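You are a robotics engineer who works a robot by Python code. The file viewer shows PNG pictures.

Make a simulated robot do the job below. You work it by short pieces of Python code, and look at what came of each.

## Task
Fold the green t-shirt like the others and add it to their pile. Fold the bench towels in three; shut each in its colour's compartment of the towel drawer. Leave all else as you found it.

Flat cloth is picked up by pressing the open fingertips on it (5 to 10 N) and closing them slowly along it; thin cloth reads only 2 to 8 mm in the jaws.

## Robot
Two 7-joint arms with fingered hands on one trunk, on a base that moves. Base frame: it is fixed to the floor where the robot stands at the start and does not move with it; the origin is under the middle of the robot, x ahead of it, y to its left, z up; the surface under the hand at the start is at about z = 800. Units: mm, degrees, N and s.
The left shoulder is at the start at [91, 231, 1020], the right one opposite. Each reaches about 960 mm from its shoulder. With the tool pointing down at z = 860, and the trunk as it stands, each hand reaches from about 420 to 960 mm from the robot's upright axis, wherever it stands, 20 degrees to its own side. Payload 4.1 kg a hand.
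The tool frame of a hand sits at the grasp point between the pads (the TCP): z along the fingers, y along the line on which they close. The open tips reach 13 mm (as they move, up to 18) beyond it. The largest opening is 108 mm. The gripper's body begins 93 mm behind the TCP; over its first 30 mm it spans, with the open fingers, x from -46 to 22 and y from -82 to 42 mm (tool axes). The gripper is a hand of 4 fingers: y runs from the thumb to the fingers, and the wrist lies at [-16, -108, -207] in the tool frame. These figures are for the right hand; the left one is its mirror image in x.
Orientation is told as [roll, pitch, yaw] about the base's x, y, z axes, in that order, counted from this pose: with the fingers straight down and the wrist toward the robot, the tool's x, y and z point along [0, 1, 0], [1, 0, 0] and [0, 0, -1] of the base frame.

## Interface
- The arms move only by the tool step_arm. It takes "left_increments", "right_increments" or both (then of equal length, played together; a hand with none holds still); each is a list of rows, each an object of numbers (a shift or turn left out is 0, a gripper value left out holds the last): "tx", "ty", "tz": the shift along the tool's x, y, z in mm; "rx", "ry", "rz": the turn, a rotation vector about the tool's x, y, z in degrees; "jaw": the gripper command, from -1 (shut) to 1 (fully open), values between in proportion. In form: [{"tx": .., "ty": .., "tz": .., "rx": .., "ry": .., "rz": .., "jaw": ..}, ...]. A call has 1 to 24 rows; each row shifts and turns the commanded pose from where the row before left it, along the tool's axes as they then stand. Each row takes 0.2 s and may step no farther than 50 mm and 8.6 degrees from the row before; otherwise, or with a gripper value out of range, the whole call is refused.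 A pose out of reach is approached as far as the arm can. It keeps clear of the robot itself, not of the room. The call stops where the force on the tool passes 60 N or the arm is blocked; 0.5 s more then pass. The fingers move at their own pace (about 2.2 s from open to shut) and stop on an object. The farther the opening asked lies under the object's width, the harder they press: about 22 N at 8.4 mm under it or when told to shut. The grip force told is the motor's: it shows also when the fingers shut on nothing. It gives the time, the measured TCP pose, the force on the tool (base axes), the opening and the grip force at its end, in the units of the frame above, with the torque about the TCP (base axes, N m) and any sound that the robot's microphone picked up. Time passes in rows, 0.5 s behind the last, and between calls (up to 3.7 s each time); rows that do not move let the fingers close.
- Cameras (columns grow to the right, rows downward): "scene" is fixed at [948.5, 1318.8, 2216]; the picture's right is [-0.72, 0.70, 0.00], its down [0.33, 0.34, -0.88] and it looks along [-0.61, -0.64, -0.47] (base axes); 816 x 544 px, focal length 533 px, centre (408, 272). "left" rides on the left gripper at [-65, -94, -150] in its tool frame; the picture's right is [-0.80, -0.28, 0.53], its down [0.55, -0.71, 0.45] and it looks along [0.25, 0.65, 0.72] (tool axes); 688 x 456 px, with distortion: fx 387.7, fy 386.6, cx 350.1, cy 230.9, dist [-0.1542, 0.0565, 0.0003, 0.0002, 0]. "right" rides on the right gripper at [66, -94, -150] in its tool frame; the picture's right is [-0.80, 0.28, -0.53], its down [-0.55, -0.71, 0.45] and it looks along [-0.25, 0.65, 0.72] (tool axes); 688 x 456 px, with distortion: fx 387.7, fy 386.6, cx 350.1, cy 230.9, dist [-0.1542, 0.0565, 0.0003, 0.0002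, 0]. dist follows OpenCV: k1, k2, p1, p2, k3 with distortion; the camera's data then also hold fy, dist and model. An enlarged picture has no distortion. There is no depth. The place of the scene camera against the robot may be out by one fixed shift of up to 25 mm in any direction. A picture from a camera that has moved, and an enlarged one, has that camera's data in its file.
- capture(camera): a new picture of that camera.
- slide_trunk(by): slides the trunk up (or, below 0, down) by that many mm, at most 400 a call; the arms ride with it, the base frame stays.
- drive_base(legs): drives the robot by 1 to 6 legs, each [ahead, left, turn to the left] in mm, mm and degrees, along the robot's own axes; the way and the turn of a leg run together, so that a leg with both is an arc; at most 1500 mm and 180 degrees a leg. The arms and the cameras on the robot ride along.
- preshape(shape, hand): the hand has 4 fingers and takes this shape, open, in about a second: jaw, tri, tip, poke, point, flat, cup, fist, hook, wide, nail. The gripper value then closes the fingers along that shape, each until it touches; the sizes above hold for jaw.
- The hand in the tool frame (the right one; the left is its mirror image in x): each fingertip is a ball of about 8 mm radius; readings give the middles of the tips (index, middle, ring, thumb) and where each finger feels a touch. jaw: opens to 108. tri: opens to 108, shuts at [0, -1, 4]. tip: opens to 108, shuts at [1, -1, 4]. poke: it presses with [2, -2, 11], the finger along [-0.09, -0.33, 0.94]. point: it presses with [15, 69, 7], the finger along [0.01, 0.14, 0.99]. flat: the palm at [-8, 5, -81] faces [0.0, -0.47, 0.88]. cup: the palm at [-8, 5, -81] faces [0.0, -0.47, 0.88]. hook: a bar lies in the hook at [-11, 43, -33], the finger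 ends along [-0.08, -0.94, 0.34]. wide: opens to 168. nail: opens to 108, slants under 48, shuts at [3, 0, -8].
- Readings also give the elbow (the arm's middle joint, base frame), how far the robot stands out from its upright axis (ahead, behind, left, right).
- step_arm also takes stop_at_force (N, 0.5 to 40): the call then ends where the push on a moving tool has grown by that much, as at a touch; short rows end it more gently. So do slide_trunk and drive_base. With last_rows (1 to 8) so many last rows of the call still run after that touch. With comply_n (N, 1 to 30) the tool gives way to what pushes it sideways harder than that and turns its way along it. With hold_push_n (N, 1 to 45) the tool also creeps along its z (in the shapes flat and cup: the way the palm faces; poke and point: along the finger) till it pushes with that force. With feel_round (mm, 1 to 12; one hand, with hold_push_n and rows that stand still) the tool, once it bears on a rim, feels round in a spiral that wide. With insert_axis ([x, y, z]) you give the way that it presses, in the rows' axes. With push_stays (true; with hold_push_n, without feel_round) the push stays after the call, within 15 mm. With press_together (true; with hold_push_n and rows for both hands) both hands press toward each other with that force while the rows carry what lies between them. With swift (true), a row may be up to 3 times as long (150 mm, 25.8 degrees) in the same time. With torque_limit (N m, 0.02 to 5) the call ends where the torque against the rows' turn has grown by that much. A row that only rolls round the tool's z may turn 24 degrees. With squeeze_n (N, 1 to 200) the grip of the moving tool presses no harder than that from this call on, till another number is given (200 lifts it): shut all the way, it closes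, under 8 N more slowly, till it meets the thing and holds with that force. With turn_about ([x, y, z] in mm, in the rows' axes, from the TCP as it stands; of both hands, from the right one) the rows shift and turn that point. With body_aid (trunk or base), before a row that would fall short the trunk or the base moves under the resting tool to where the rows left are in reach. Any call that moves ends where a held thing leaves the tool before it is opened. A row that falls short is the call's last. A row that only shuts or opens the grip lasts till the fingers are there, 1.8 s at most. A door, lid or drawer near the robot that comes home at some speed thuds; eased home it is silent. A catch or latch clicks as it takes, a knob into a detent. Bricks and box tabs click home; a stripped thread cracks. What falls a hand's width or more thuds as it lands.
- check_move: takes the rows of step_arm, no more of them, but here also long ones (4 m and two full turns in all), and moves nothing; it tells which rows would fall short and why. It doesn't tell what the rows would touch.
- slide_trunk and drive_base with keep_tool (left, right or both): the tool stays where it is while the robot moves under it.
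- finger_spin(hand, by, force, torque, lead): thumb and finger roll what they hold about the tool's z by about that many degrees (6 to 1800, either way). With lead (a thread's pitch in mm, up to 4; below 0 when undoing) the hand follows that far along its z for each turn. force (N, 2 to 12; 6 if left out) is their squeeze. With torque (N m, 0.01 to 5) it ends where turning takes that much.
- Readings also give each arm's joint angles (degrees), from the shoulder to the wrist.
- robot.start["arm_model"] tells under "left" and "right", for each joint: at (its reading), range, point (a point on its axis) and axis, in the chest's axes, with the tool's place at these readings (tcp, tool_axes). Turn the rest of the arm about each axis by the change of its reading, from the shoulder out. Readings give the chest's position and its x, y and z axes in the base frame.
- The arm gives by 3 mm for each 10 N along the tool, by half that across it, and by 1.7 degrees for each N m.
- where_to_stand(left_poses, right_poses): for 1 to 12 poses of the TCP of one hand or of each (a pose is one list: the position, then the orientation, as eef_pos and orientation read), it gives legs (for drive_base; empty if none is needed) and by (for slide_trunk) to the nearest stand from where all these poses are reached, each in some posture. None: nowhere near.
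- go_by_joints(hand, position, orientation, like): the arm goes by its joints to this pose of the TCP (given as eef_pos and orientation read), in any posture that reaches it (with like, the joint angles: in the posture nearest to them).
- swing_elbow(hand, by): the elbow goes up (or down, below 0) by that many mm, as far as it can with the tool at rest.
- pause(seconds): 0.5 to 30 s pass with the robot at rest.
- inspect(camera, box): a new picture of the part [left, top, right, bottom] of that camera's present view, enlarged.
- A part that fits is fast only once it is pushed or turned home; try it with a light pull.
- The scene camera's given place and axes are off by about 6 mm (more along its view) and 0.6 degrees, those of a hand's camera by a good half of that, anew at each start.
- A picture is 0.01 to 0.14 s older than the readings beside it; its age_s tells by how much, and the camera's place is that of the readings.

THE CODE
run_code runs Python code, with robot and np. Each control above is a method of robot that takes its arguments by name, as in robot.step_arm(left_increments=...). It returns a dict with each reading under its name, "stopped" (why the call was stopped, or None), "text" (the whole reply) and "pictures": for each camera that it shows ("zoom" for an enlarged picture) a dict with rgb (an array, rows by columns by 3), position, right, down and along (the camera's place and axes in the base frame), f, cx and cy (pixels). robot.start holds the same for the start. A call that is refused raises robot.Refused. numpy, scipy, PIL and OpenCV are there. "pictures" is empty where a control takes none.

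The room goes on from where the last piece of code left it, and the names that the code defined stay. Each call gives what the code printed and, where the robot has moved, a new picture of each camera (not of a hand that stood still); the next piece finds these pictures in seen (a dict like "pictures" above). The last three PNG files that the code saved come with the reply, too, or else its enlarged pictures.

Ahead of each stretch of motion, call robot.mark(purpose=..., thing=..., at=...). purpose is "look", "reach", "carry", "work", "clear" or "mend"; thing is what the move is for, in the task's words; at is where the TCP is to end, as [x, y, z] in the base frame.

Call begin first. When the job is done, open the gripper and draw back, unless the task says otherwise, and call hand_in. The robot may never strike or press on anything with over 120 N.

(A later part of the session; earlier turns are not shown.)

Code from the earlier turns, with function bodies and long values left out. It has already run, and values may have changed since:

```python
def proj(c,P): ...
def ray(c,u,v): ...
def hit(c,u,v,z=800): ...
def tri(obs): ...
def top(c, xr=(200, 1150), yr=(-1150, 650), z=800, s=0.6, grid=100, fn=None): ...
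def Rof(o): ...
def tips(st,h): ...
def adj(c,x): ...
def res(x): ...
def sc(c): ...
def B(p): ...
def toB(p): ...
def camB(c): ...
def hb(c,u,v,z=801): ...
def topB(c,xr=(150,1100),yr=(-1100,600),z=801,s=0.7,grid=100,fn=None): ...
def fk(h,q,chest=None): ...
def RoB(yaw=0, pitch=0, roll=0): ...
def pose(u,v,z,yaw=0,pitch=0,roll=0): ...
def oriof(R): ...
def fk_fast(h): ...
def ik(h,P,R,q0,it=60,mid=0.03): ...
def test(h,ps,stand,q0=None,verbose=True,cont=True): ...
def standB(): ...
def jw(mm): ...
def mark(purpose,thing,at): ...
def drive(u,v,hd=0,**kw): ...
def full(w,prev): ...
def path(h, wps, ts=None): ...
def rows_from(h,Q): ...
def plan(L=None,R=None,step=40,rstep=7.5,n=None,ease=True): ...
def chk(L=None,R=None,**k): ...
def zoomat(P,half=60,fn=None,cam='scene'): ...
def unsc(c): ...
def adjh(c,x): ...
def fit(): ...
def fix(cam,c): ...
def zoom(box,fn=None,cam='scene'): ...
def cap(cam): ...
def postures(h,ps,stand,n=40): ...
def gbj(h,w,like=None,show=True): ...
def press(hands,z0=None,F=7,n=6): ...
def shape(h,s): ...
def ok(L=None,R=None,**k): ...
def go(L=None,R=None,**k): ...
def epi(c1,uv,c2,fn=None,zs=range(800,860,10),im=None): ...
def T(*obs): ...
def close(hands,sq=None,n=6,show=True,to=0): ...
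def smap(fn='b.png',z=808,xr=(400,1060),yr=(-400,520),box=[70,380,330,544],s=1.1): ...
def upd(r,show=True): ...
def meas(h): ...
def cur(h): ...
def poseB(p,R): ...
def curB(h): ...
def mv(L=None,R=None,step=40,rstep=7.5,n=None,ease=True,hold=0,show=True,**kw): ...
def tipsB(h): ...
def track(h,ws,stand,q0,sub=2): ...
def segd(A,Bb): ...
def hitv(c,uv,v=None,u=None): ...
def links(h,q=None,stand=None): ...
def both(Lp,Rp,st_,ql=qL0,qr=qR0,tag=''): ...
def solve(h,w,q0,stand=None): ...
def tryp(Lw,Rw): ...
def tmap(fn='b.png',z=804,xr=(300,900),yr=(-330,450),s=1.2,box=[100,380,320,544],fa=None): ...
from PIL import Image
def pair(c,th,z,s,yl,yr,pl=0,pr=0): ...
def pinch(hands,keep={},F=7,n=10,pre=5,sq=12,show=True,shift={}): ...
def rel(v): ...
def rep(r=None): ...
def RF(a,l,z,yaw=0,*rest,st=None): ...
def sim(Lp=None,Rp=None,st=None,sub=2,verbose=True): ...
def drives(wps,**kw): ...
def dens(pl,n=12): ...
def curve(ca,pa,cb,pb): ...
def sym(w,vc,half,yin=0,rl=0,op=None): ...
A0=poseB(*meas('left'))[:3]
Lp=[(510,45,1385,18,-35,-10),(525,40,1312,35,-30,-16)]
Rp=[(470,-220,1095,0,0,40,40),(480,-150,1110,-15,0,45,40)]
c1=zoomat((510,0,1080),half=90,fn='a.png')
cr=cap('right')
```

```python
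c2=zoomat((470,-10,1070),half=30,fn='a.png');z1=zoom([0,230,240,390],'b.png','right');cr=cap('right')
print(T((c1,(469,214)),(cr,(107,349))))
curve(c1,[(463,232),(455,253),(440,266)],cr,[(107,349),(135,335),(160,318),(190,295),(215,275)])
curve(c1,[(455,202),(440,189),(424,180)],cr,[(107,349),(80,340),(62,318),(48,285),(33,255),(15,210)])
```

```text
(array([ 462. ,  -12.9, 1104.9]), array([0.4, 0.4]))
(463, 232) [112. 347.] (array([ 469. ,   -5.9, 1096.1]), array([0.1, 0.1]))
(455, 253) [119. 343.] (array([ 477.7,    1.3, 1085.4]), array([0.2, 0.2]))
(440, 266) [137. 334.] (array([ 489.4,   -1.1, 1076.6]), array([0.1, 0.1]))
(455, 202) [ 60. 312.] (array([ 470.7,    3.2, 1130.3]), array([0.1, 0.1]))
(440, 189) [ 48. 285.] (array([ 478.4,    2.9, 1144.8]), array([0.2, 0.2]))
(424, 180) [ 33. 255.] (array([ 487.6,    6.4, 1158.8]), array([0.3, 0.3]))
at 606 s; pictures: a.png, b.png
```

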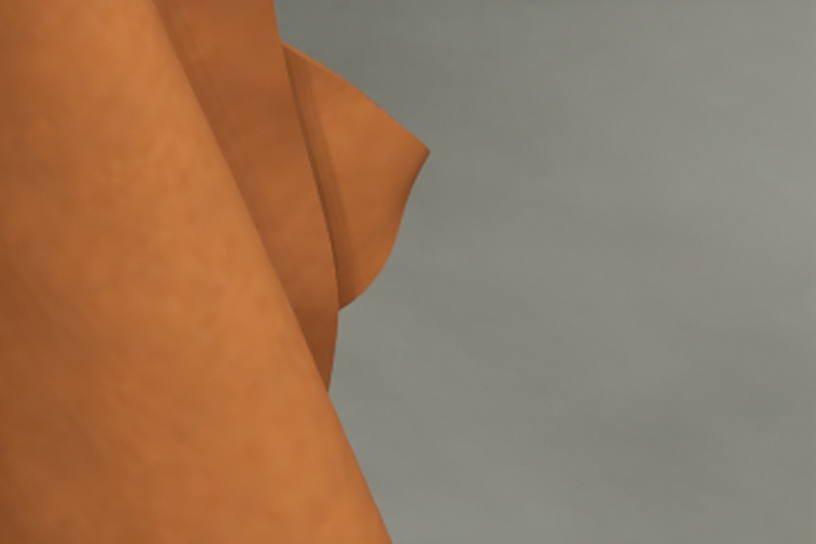

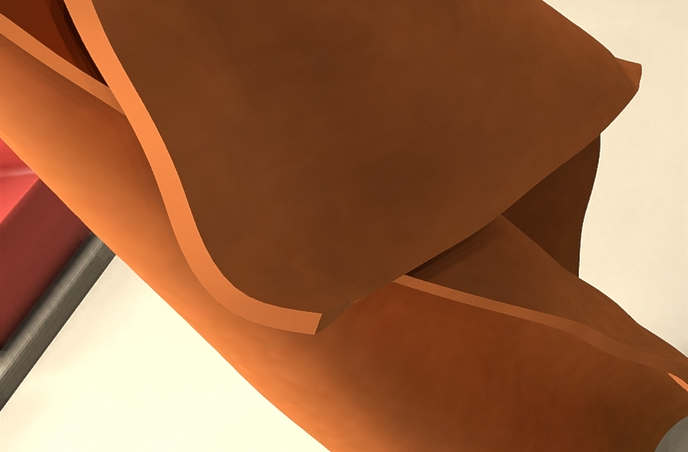

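```python
Lp=[(535,25,1345,55,-26,-20),(545,5,1325,76,-20,-26)];Rp=[(484,-148,1125,-20,0,44,38),(488,-140,1140,-26,0,42,36)]
o=sim(Lp,Rp)
r=go(L=Lp,R=Rp,step=20,rstep=4)
```

```text
left err [0.0, 0.0, 0.0, 0.0, 0.0] elbow z [1400.0, 1411.0, 1417.0, 1412.0, 1412.0] 
 [[ 133.   53.  -95.  111.   66.  -93.  117.]
 [ 136.   42.  -96.   94.   76. -105.  123.]
 [ 137.   31. -101.   80.   86. -112.  138.]]
right err [0.0, 0.0, 0.0, 0.0, 0.0] elbow z [1169.0, 1174.0, 1180.0, 1188.0, 1196.0] 
 [[ 78.  73. -58. 134.  57. -61. 121.]
 [ 81.  71. -58. 133.  57. -67. 125.]
 [ 86.  67. -59. 132.  58. -76. 130.]]
dist [281, 282, 277, 242, 215]
  L [545.3, 5.0, 1324.0, 75.9, -20.0, -25.9] F [0.7, 0.3, -1.1] w 9.1 g 16.3 q [145, 31, -111, 83, 94, -105, 139]
  R [488.4, -139.4, 1140.8, -26.2, -0.2, 42.1] F [0.4, 0.2, 0.0] w 36.0 g 0.1 q [88, 68, -60, 134, 59, -77, 132]
  t 610.1 stand [-126.4, -46.8, 1094.4, -0.3]
  elbows [ 188.  145. 1441.] [ 231. -549. 1202.]
at 610 s; pictures: scene, right, left
```

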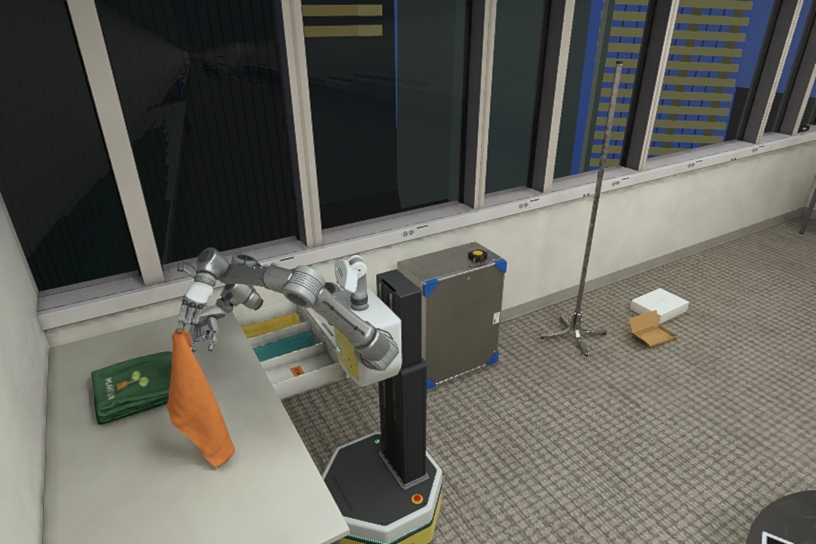

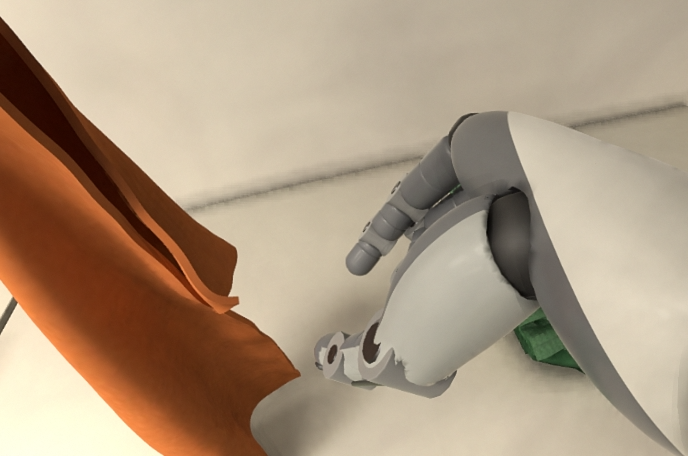

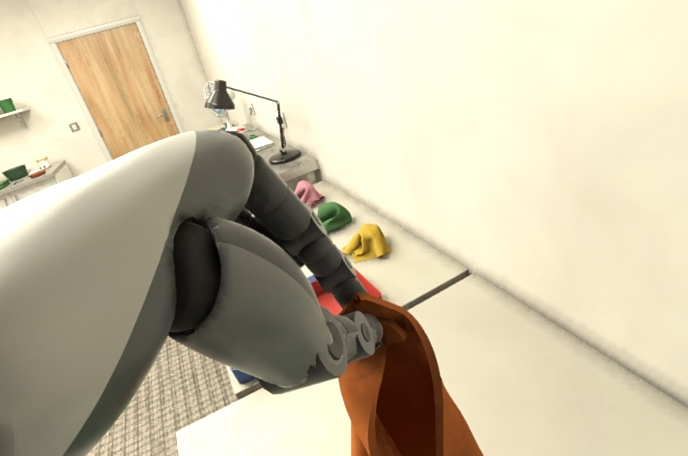

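```python
c1=zoomat((515,-40,1110),half=50,fn='a.png');cr=cap('right');Image.fromarray(cr['rgb']).save('b.png')
```

```text
at 612 s; pictures: a.png, b.png
```

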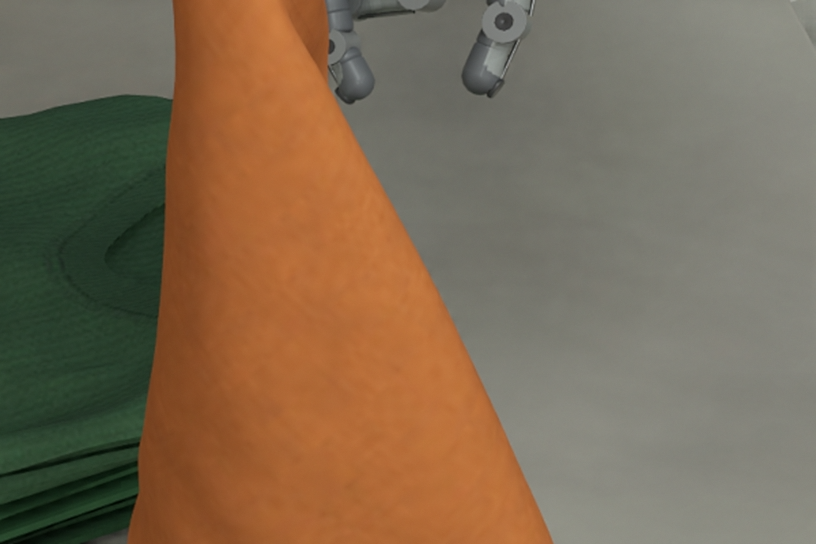

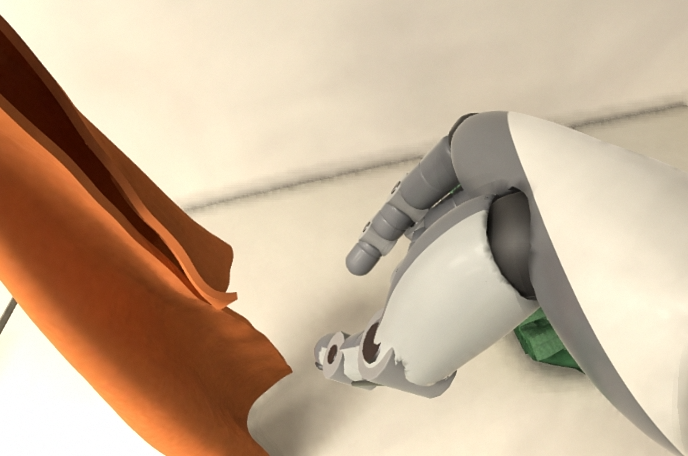

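```python
A0=poseB(*meas('left'))[:3]
zA=zoom([130,215,280,315],'a.png','right')
p=toB(cr['position']);d=toB(ray(cr,237,296));d/=np.linalg.norm(d);print(p.round(),d.round(2))
for t in range(190,270,10): q=p+d*t;print(t,q.round(),np.linalg.norm(q-A0).round())
for px in [(0,95),(80,180),(130,230),(205,303),(290,372)]:
    d=toB(ray(cr,*px));print(px,[(p+d*(v-p[1])/d[1]).round().tolist() for v in(-30,-10,10)])
```

```text
[ 380. -143. 1294.] [ 0.6   0.3  -0.74]
190 [ 495.  -87. 1154.] 200.0
200 [ 501.  -84. 1146.] 203.0
210 [ 507.  -81. 1139.] 207.0
220 [ 513.  -78. 1132.] 212.0
230 [ 519.  -75. 1124.] 217.0
240 [ 525.  -72. 1117.] 222.0
250 [ 531.  -69. 1110.] 227.0
260 [ 537.  -66. 1102.] 233.0
(0, 95) [[528.0, -30.0, 1258.0], [554.0, -10.0, 1251.0], [580.0, 10.0, 1245.0]]
(80, 180) [[534.0, -30.0, 1212.0], [561.0, -10.0, 1198.0], [588.0, 10.0, 1183.0]]
(130, 230) [[542.0, -30.0, 1171.0], [570.0, -10.0, 1149.0], [599.0, 10.0, 1128.0]]
(205, 303) [[559.0, -30.0, 1075.0], [591.0, -10.0, 1036.0], [623.0, 10.0, 998.0]]
(290, 372) [[620.0, -30.0, 820.0], [662.0, -10.0, 736.0], [705.0, 10.0, 653.0]]
at 612 s; pictures: a.png
```

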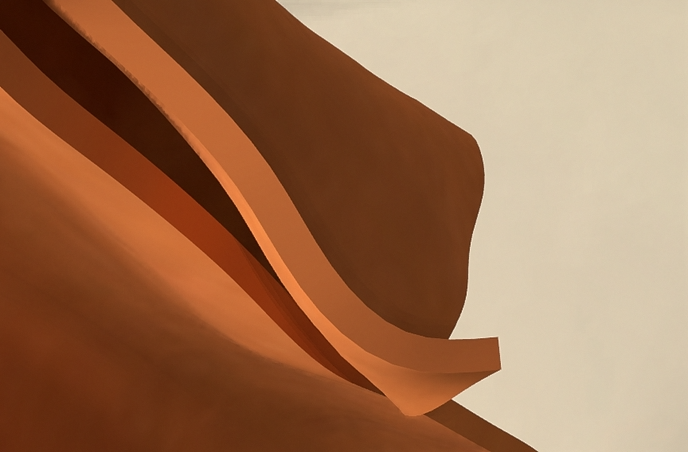

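```python
crA=cr
Rp=[(508,-88,1152,-38,0,45,32)]
o=sim(None,Rp)
r=go(R=Rp,step=22,show=False)
cr=cap('right');z1=zoom([200,210,440,370],'a.png','right')
print(np.round(proj(z1,B((526,-71,1116)))),tipsB('right')[[0,3]])
```

```text
right err [0.0, 0.0, 0.0] elbow z [1200.0, 1204.0, 1210.0] 
 [[ 87.  68. -61. 132.  59. -76. 130.]
 [ 93.  56. -65. 128.  53. -90. 146.]]
[371. 310.] [[ 529.8 -100.5 1150.4]
 [ 490.   -72.2 1150.9]]
at 614 s; pictures: scene, right, a.png
```

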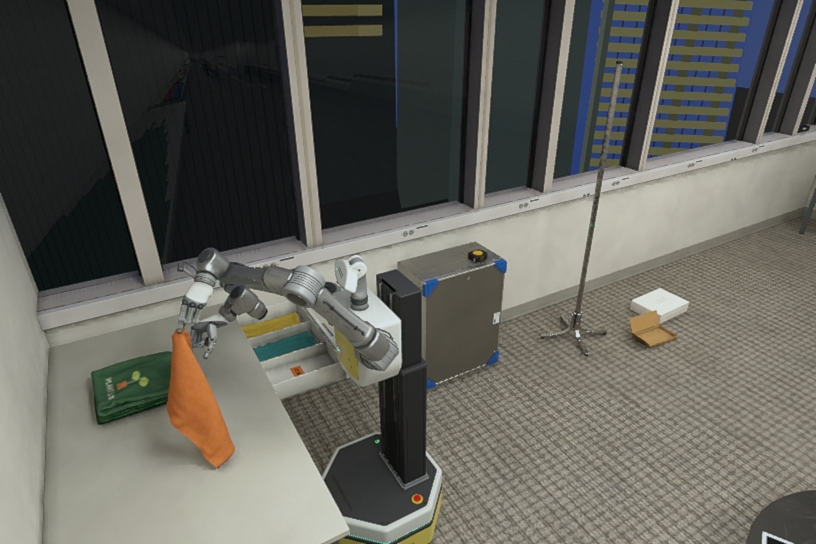

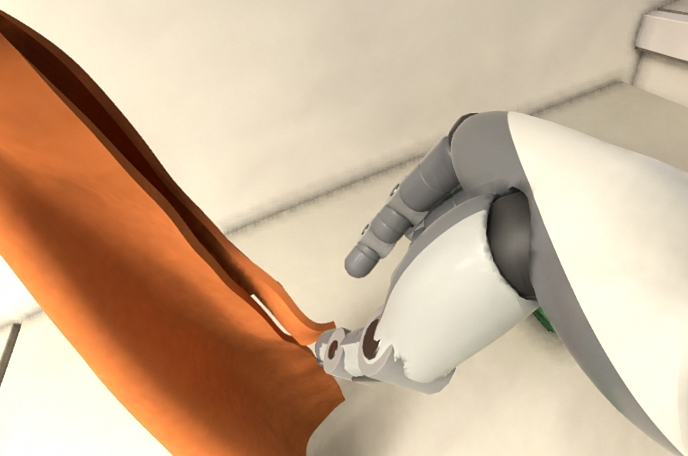

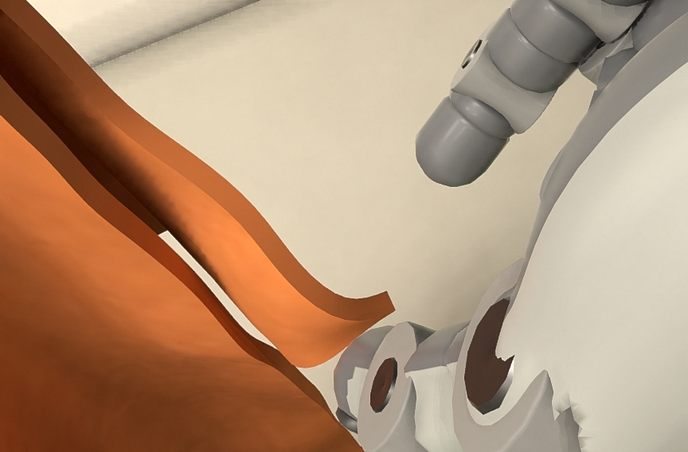

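```python
print('tip',T((zA,(499,353)),(z1,(391,301))))
curve(zA,[(440,355),(390,345),(330,295),(270,195),(200,100),(100,5)],z1,[(391,301),(360,310),(325,298),(290,265),(240,200),(190,160),(130,120),(60,40)])
print('long',T((zA,(415,413)),(z1,(305,365))))
print('D edge');curve(crA,[(80,178),(130,228),(165,262),(205,303)],cr,[(0,40),(100,135),(170,212),(230,280),(270,320),(300,348),(345,400)])
```

```text
tip (array([ 519.1,  -75.3, 1125.2]), array([0.4, 0.4]))
(440, 355) [360. 310.] (array([ 517.5,  -69.1, 1129.3]), array([0.3, 0.3]))
(390, 345) [378. 305.] (array([ 502.1,  -72.9, 1151.1]), array([0., 0.]))
(330, 295) [310. 284.] (array([ 514.3,  -63.2, 1148.1]), array([0., 0.]))
(270, 195) [261. 227.] (array([ 523.2,  -59.1, 1157.9]), array([0.2, 0.2]))
(200, 100) [202. 170.] (array([ 532.8,  -53.5, 1167. ]), array([0.1, 0.1]))
(100, 5) [130. 120.] (array([ 540.4,  -45.6, 1178.1]), array([0., 0.]))
long (array([ 531.3,  -52.8, 1100. ]), array([0.3, 0.3]))
D edge
(80, 178) [180. 223.] (array([ 530.3,  -33. , 1214.6]), array([0.3, 0.3]))
(130, 228) [220. 269.] (array([ 537.4,  -34. , 1176.2]), array([0.4, 0.4]))
(165, 262) [250. 300.] (array([ 540.1,  -37.2, 1144.1]), array([0.5, 0.5]))
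(205, 303) [290. 339.] (array([ 533.2,  -46.4, 1106.7]), array([0.2, 0.2]))
at 614 s; pictures: none, as the robot has not moved
```

```python
Rp=[(529,-59,1127,-38,0,45,28)]
r=go(R=Rp,step=14,show=False);print(tipsB('right')[[0,3]])
z1=zoom([200,210,440,370],'a.png','right')
r=close(['right'],sq=18,n=4)
z2=zoom([200,210,440,370],'b.png','right')
print(np.linalg.norm(poseB(*meas('left'))[:3]-poseB(*meas('right'))[:3]))
```

```text
[[ 548.4  -70.9 1124.6]
 [ 512.8  -44.3 1125. ]]
  L [545.3, 5.2, 1324.0, 75.9, -20.0, -25.9] F [-0.4, -0.4, -0.3] w 9.1 g 15.7 q [145, 31, -111, 83, 94, -105, 139]
  R [530.2, -59.6, 1129.3, -37.9, 0.0, 45.0] F [-0.8, 0.6, 1.0] w 1.7 g 17.6 q [93, 50, -68, 125, 49, -90, 148]
  t 618.8 stand [-126.4, -46.8, 1094.7, -0.3]
  elbows [ 188.  145. 1441.] [ 305. -450. 1198.]
205.7298471296764
at 619 s; pictures: scene, right, a.png, b.png
```

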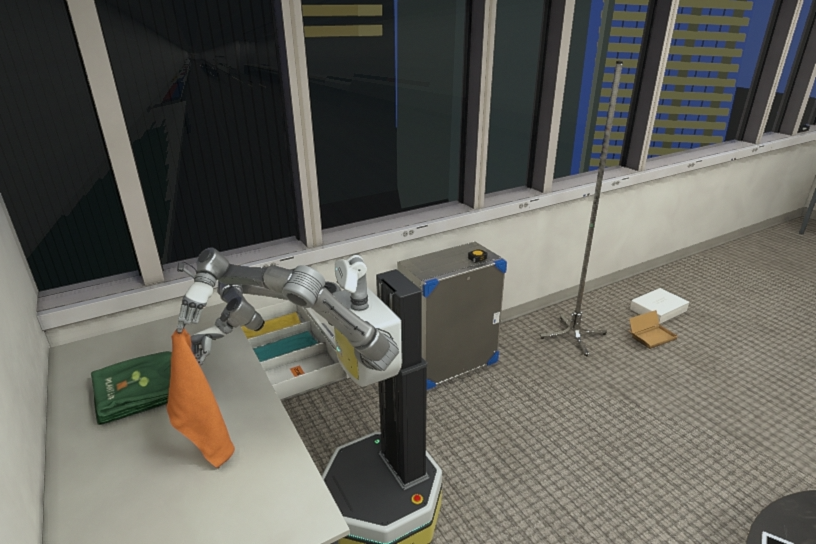

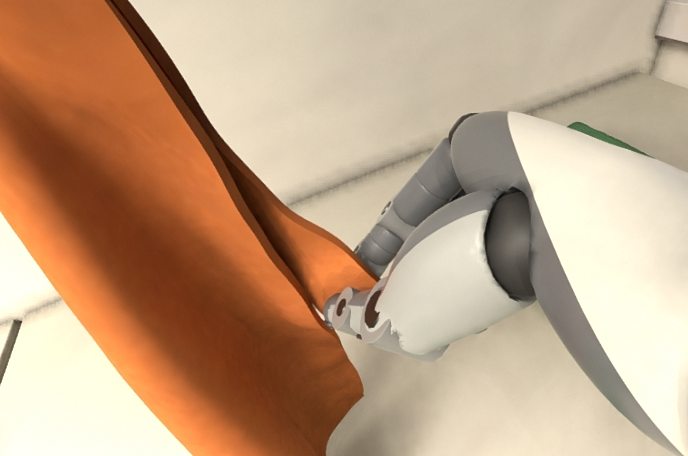

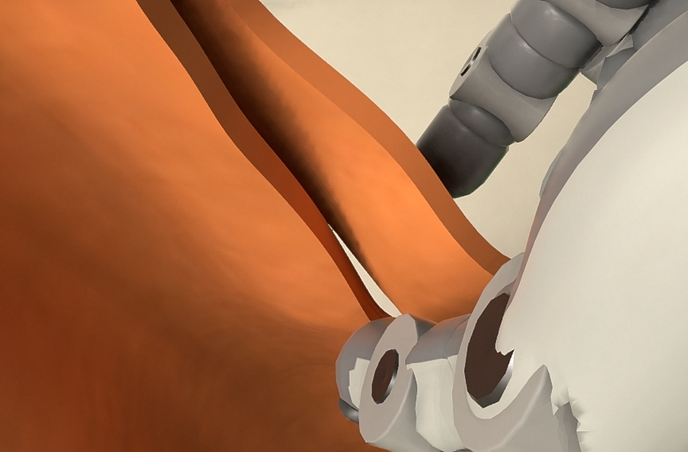

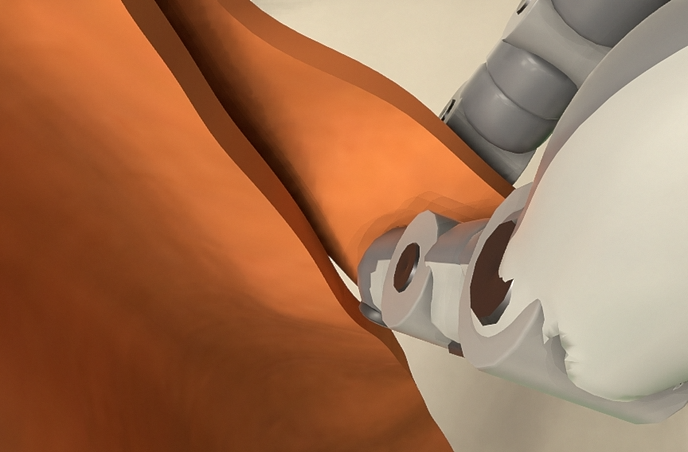

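```python
mark('work','orange towel: spread it',(700,58,1290))
Lp=[(555,35,1325,30,-25,-16),(600,55,1305,-20,-27,-4),(690,58,1292,-60,-20,16)]
Rp=[(545,-125,1205,-22,-8,36),(600,-148,1280,-6,-20,20),(690,-150,1292,3,-28,10)]
o=sim(Lp,Rp)
Qs,_=plan(Lp,Rp,step=30,rstep=6);print(np.linalg.norm(Qs['left'][:,:3]-Qs['right'][:,:3],axis=1).round())
r=go(L=Lp,R=Rp,step=30,rstep=6)
c1=zoom([60,320,330,500],'a.png')
```

```text
left err [0.0, 0.0, 0.0, 0.0, 0.0, 0.0, 0.0] elbow z [1433.0, 1443.0, 1433.0, 1403.0, 1377.0, 1356.0, 1320.0] 
 [[ 143.   29. -111.   80.   93. -104.  138.]
 [ 142.   52. -108.  103.   76.  -76.  111.]
 [ 130.   64. -103.   99.   83.  -38.   58.]
 [ 115.   48.  -79.   58.  120.  -53.  -26.]]
right err [0.0, 0.0, 0.0, 0.0, 0.0, 0.0, 0.0] elbow z [1198.0, 1221.0, 1240.0, 1261.0, 1277.0, 1275.0, 1272.0] 
 [[ 92.  50. -68. 123.  49. -88. 147.]
 [ 97.  62. -64. 118.  61. -75. 115.]
 [105.  59. -66. 101.  66. -70.  81.]
 [105.  51. -70.  82.  62. -60.  63.]]
dist [183, 175, 200, 196, 205, 206, 208]
[204. 201. 199. 199. 199. 199. 200. 200. 200. 200. 199. 199. 200. 200.
 202. 203. 204. 205. 206. 206. 207. 207. 208. 208. 208.]
  L [689.5, 58.3, 1290.6, -60.0, -20.2, 16.2] F [-0.9, -0.0, -0.7] w 8.9 g 15.5 q [116, 51, -79, 63, 119, -52, -23]
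  R [690.2, -151.7, 1290.8, 2.5, -28.1, 10.2] F [0.6, 1.0, -0.9] w 0.8 g 17.9 q [105, 52, -68, 85, 60, -62, 64]
  t 626.8 stand [-126.4, -46.8, 1094.4, -0.3]
  elbows [ 268.  315. 1323.] [ 283. -439. 1271.]
at 627 s; pictures: scene, right, left, a.png
```

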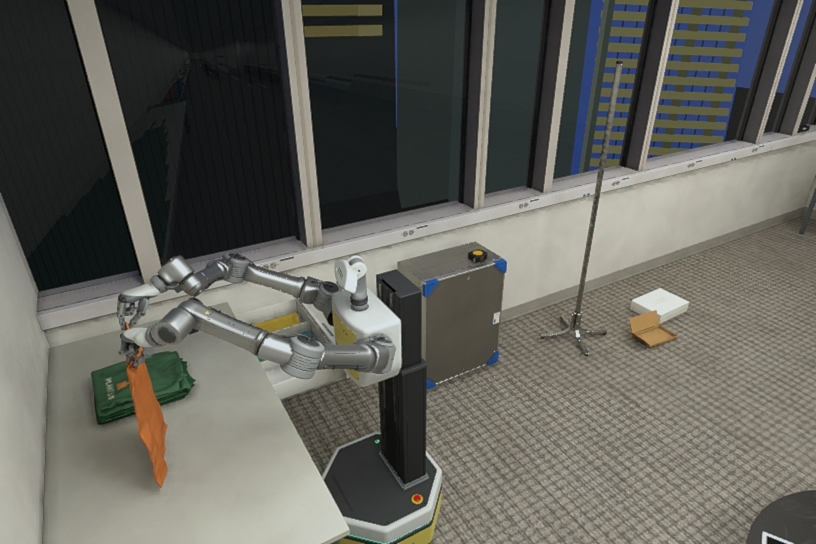

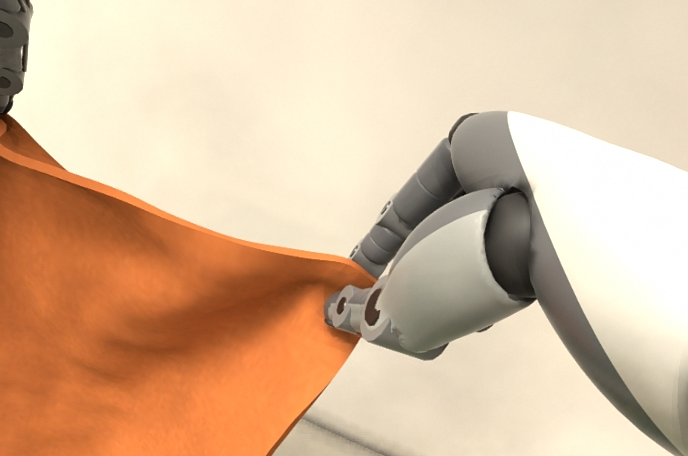

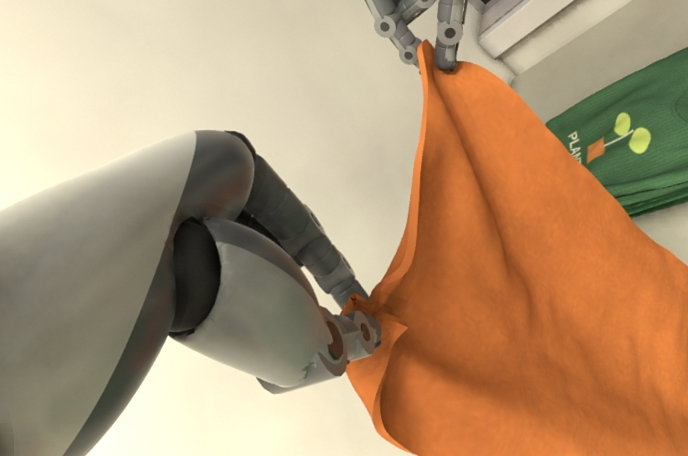

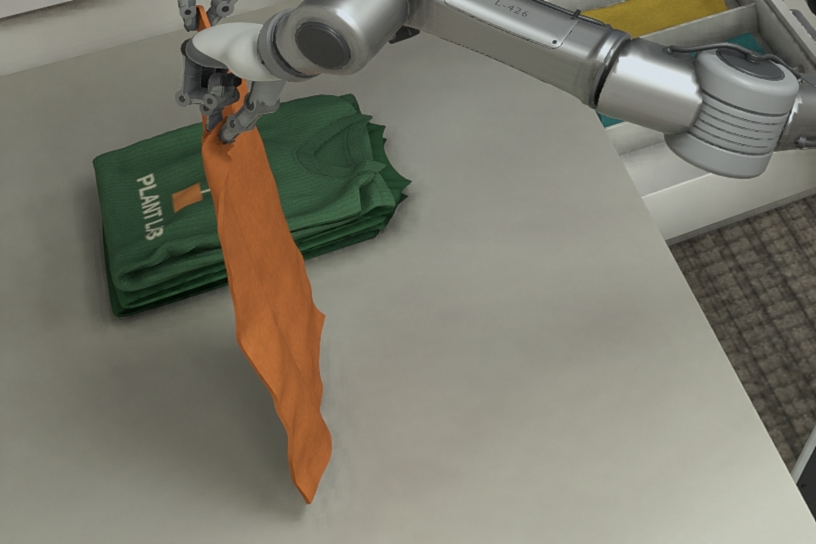

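```python
Lp=[(783,60,1283,-42,-28,14)];Rp=[(783,-152,1274,3,-33,8)]
o=sim(Lp,Rp)
r=go(L=Lp,R=Rp,step=16)
```

```text
left err [0.0, 0.0, 0.0] elbow z [1318.0, 1310.0, 1296.0] 
 [[115.  48. -78.  58. 119. -54. -25.]
 [113.  36. -83.  39. 111. -43. -14.]]
right err [0.0, 0.0, 0.0] elbow z [1269.0, 1257.0, 1247.0] 
 [[104.  50. -68.  82.  61. -61.  62.]
 [103.  40. -71.  60.  58. -49.  54.]]
dist [208, 210, 212]
  L [782.9, 60.4, 1283.9, -42.0, -28.1, 14.1] F [1.3, 1.1, -0.5] w 8.9 g 15.6 q [115, 41, -87, 48, 110, -40, -9]
  R [782.4, -154.1, 1271.2, 2.5, -33.0, 8.2] F [-0.6, -1.0, -0.7] w 0.7 g 17.9 q [103, 42, -71, 65, 56, -50, 57]
  t 633.9 stand [-126.4, -46.8, 1094.6, -0.3]
  elbows [ 297.  253. 1306.] [ 315. -381. 1250.]
at 634 s; pictures: scene, right, left
```

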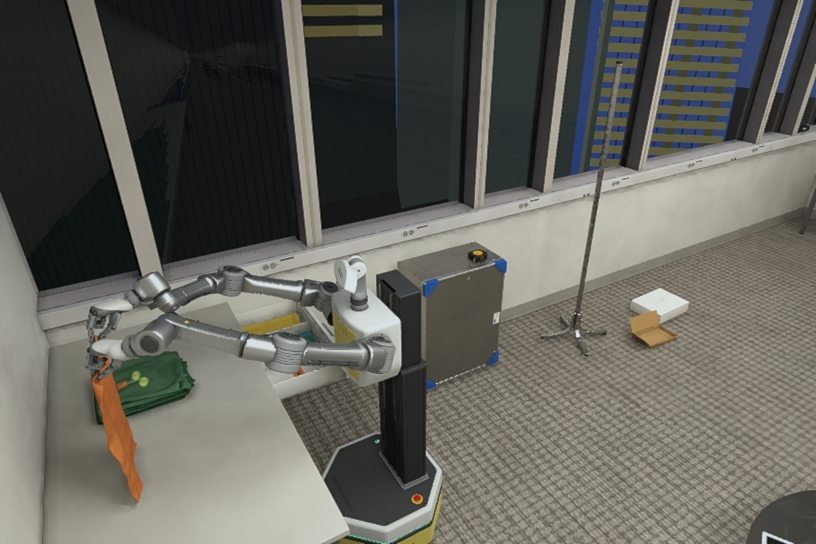

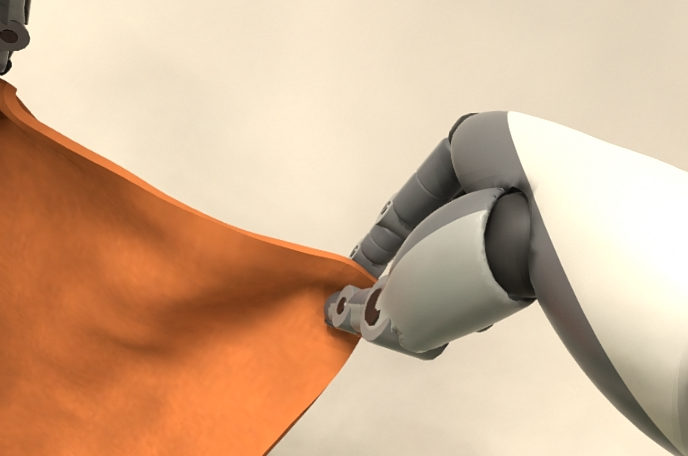

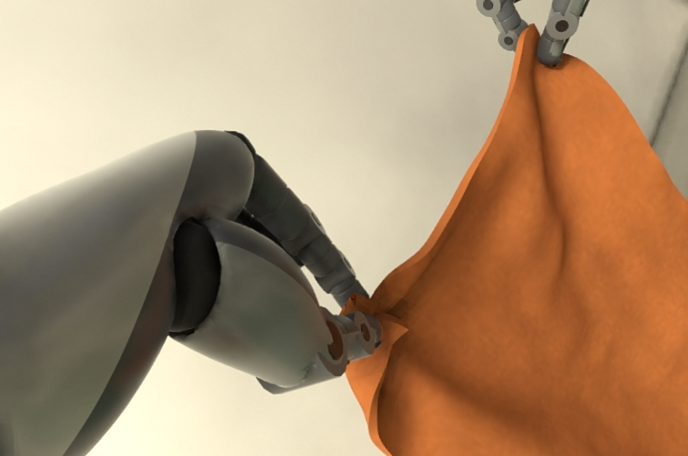

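```python
c1=zoom([60,400,260,533],'a.png')
print(np.round(proj(c1,B((783,100,820)))),np.round(proj(c1,B((783,-190,820)))))
```

```text
[323. 407.] [287. 163.]
at 635 s; pictures: a.png
```

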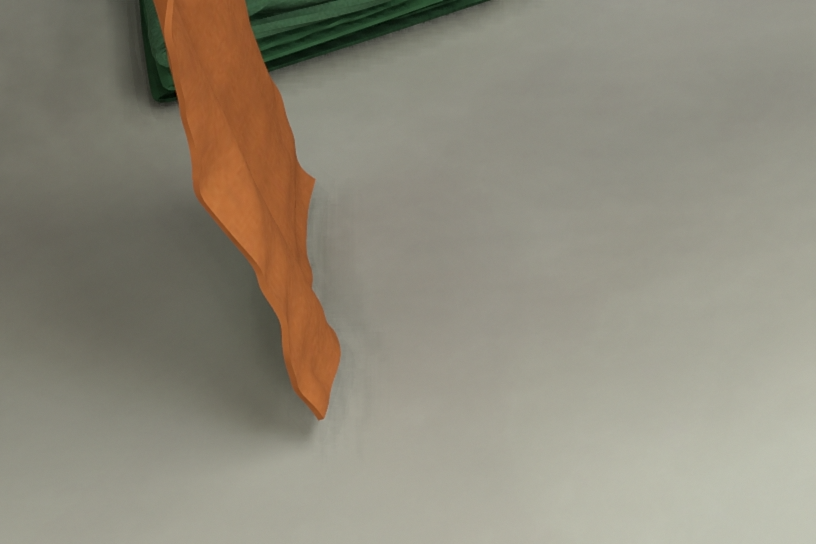

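```python
Lp=[(740,60,1268,-42,-25,14),(695,60,1240,-42,-21,12),(582,60,1124,-42,-12,7),(445,60,968,-42,2,-2)]
Rp=[(740,-153,1258,3,-31,8),(695,-153,1230,3,-26,7),(582,-153,1114,5,-13,5),(445,-153,958,8,3,3)]
o=sim(Lp,Rp,verbose=False);print([(o[h][0].max().round(),o[h][1][:,1,2].min().round(),o[h][2][-1].round()) for h in o])
mark('work','orange towel: lay it down',Lp[-1])
r=go(L=Lp,R=Rp,step=27)
c=tmap(fa='a.png')
```

```text
dist [212, 213, 213, 213, 213, 213, 213, 213, 213]
[(np.float64(0.0), np.float64(1297.0), array([ 114.,   67., -112.,  129.,   75.,  -34.,   53.])), (np.float64(0.0), np.float64(1172.0), array([ 85.,  62., -76., 133.,  61., -76.,  87.]))]
  L [445.6, 61.9, 966.4, -41.8, 2.3, -1.9] F [-0.2, 0.0, 0.4] w 8.8 g 15.6 q [116, 68, -114, 130, 74, -33, 54]
  R [442.3, -152.4, 959.0, 7.5, 3.0, 2.9] F [0.9, -0.8, 0.1] w 1.0 g 17.9 q [86, 62, -76, 135, 61, -77, 90]
  t 640.7 stand [-126.4, -46.8, 1094.9, -0.3]
  elbows [ 211.  417. 1305.] [ 261. -524. 1172.]
at 641 s; pictures: scene, right, left, a.png, b.png
```

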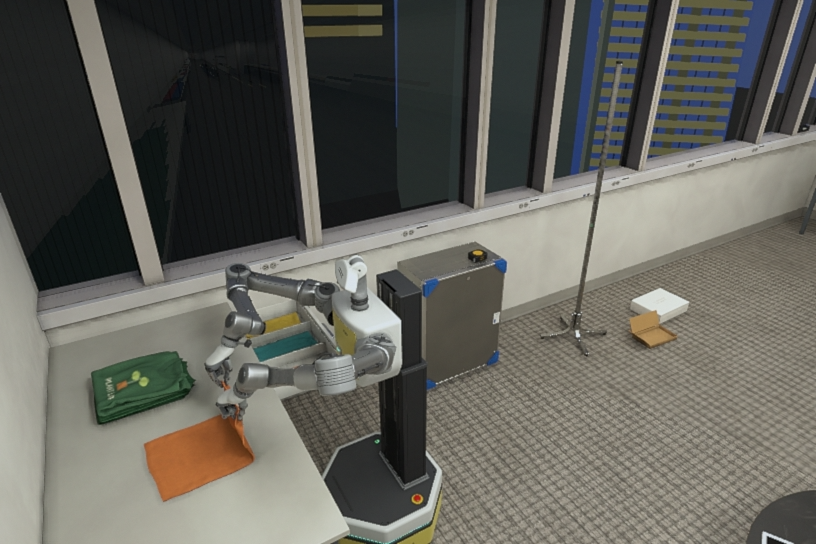

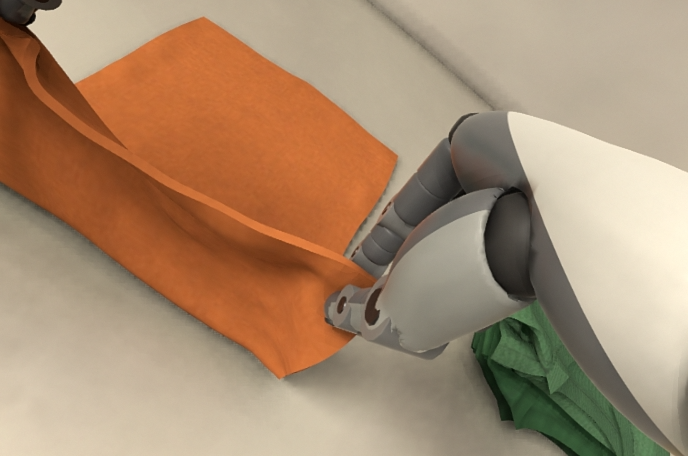

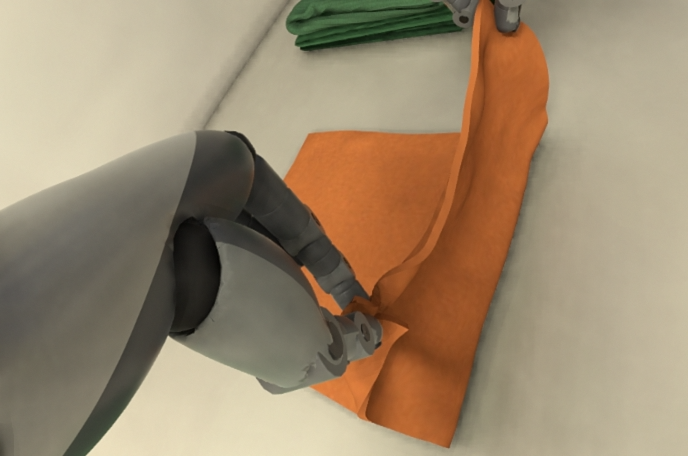

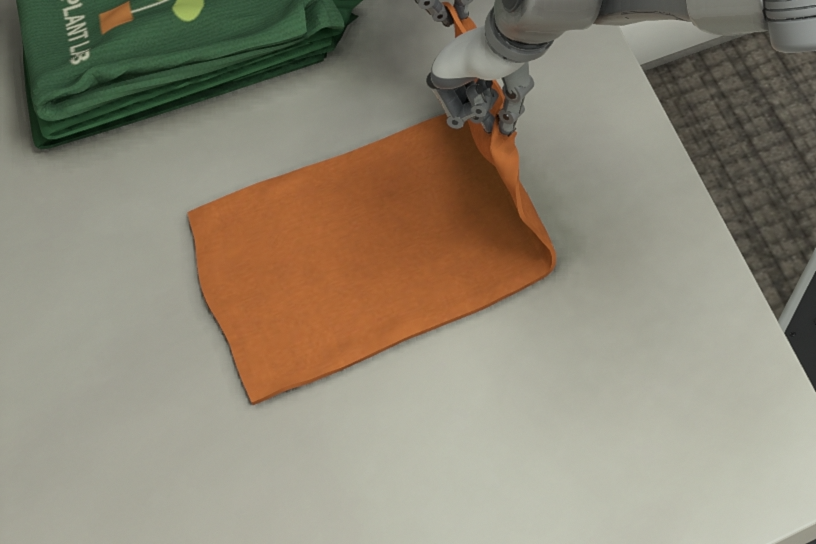

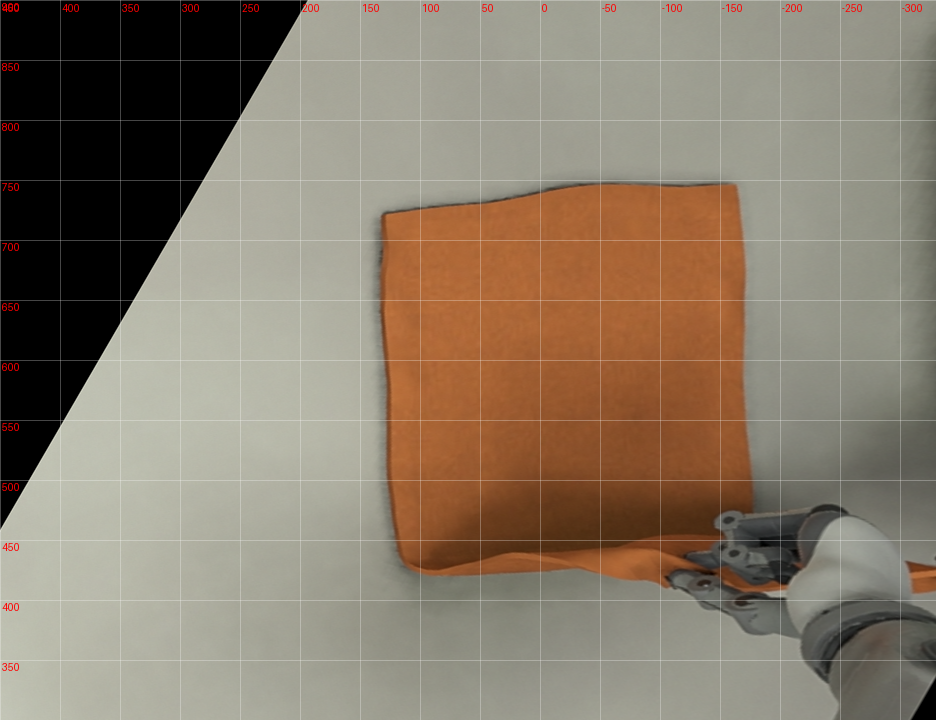

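```python
Lp=[(432,60,938,-48,3,-6),(472,59,888,-58,3,-11),(540,58,832,-68,3,-15)];Rp=[(447,-154,933,8,8,3),(495,-155,886,6,14,2),(562,-156,829,4,20,0)]
o=sim(Lp,Rp,verbose=False);print([(o[h][0].max().round(),o[h][1][:,1,2].min().round(),o[h][2][-1].round()) for h in o])
mark('work','orange towel: fold the first third',Lp[-1])
r=go(L=Lp,R=Rp,step=24)
c=tmap(fa='a.png',z=808)
```

```text
dist [213, 214, 215, 215, 215, 215, 215]
[(np.float64(0.0), np.float64(1147.0), array([ 86.,  49., -90.,  85., 127., -48., -26.])), (np.float64(0.0), np.float64(1113.0), array([ 82.,  44., -83.,  94.,  74., -70.,  66.]))]
  L [538.4, 57.5, 831.9, -67.6, 2.9, -14.8] F [-0.2, -0.4, -0.2] w 8.8 g 15.5 q [87, 51, -91, 89, 126, -46, -24]
  R [562.3, -153.8, 827.8, 3.6, 20.1, 0.3] F [-0.4, -0.9, -0.1] w 1.1 g 18.2 q [82, 45, -82, 97, 73, -71, 69]
  t 644.0 stand [-126.4, -46.8, 1094.6, -0.3]
  elbows [ 304.  366. 1153.] [ 318. -439. 1110.]
at 644 s; pictures: scene, right, left, a.png, b.png
```

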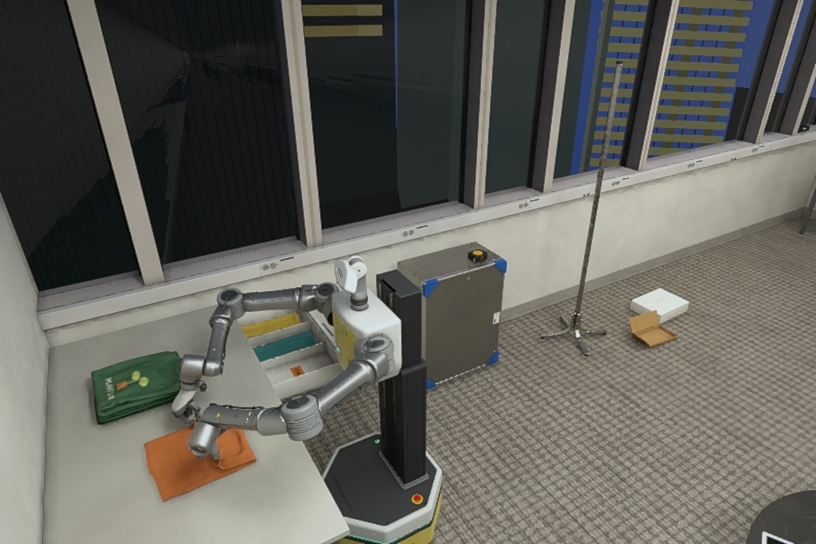

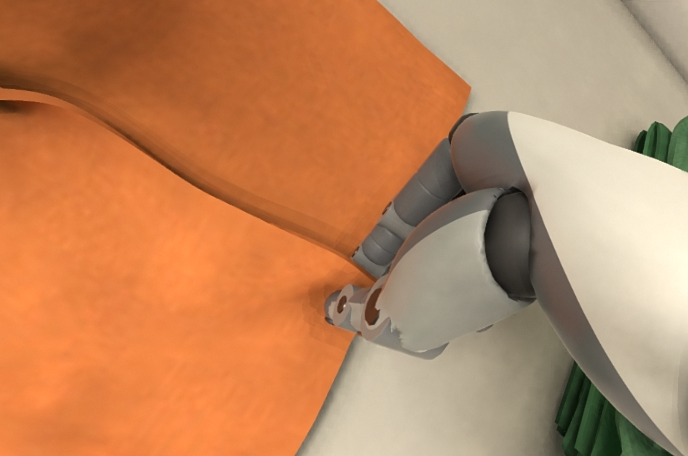

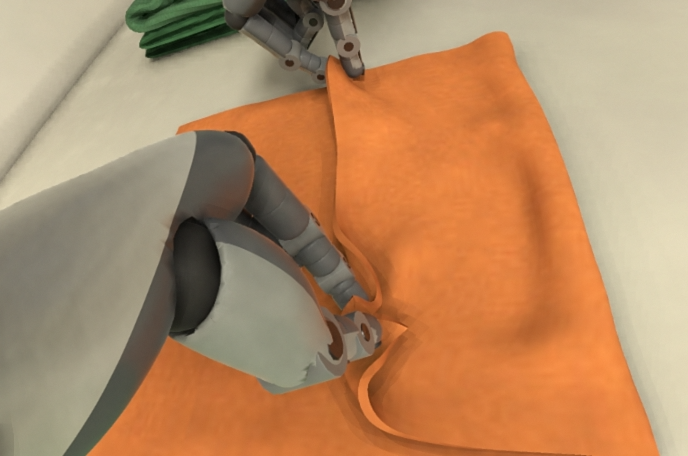

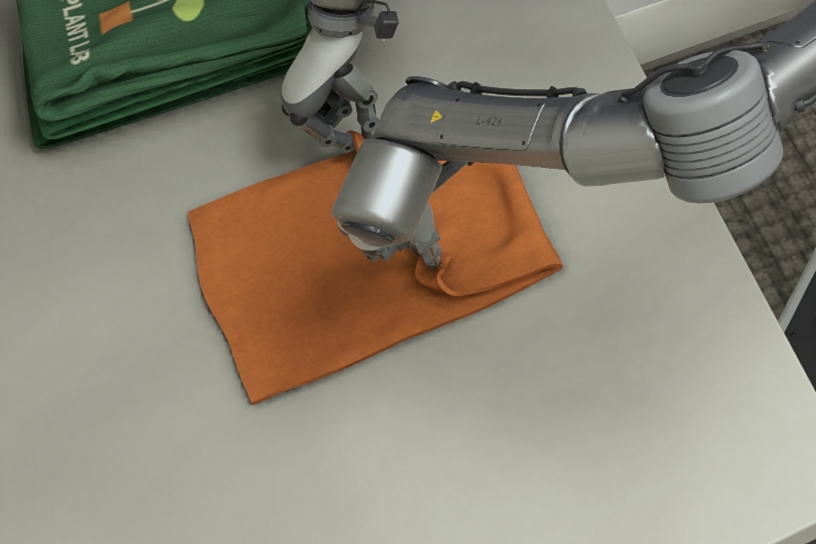

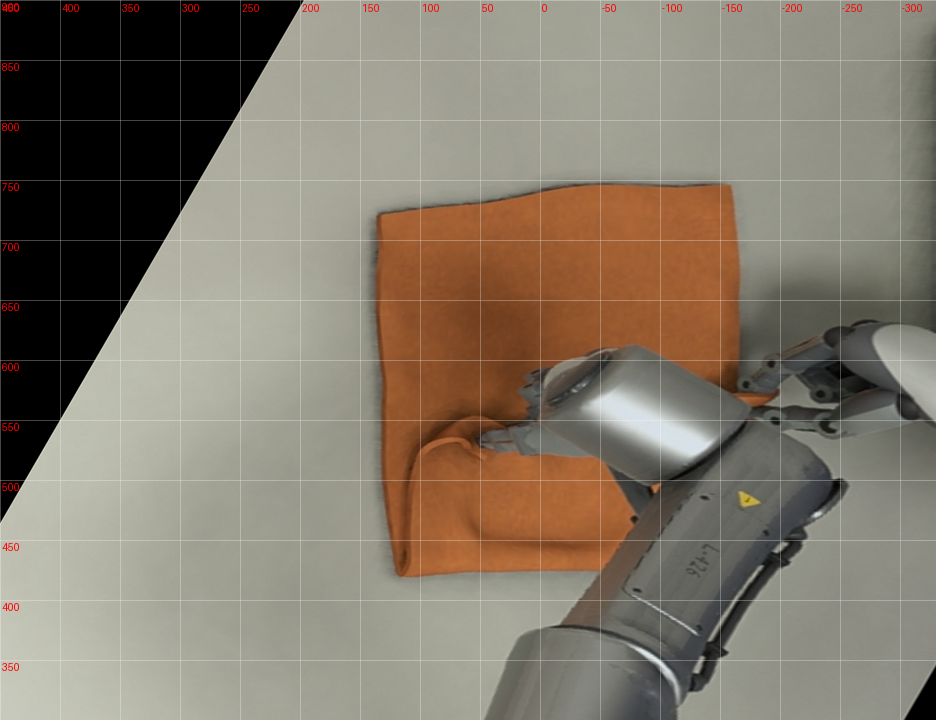

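```python
mark('clear','orange towel',(575,108,850))
Lp=[(539,66,832,-66,3,-10,22),(553,86,831,-62,3,-5,32),(575,112,836,-55,2,0,34),(640,115,885,-25,0,0,36),(690,112,870,2,1,0,36)]
Rp=[(570,-155,830,4,12,0,20),(588,-154,836,3,4,0,32),(612,-152,855,3,2,0,36),(680,-147,885,2,0,0,36),(714,-145,870,2,1,0,36)]
o=sim(Lp,Rp,verbose=False);print([(o[h][0].max().round(),o[h][1][:,1,2].min().round(),o[h][2][-1].round()) for h in o])
r=go(L=Lp,R=Rp,step=24)
c=tmap(fa='a.png',z=806)
```

```text
dist [215, 219, 223, 233, 243, 255, 267, 266, 265, 261, 258]
[(np.float64(0.0), np.float64(1147.0), array([ 100.,   42., -115.,   82.,   72.,  -41.,   78.])), (np.float64(0.0), np.float64(1099.0), array([ 84.,  34., -83.,  69.,  62., -58.,  61.]))]
  L [690.2, 113.2, 870.2, 2.2, 1.0, 0.0] F [0.2, 0.4, -0.5] w 34.6 g 0.1 q [103, 44, -120, 86, 71, -39, 83]
  R [712.5, -146.2, 869.1, 1.8, 1.1, -0.0] F [0.1, 0.5, 0.0] w 34.6 g 0.0 q [84, 36, -83, 74, 60, -60, 64]
  t 647.3 stand [-126.4, -46.8, 1094.6, -0.3]
  elbows [ 318.  300. 1225.] [ 337. -380. 1107.]
at 647 s; pictures: scene, right, left, a.png, b.png
```

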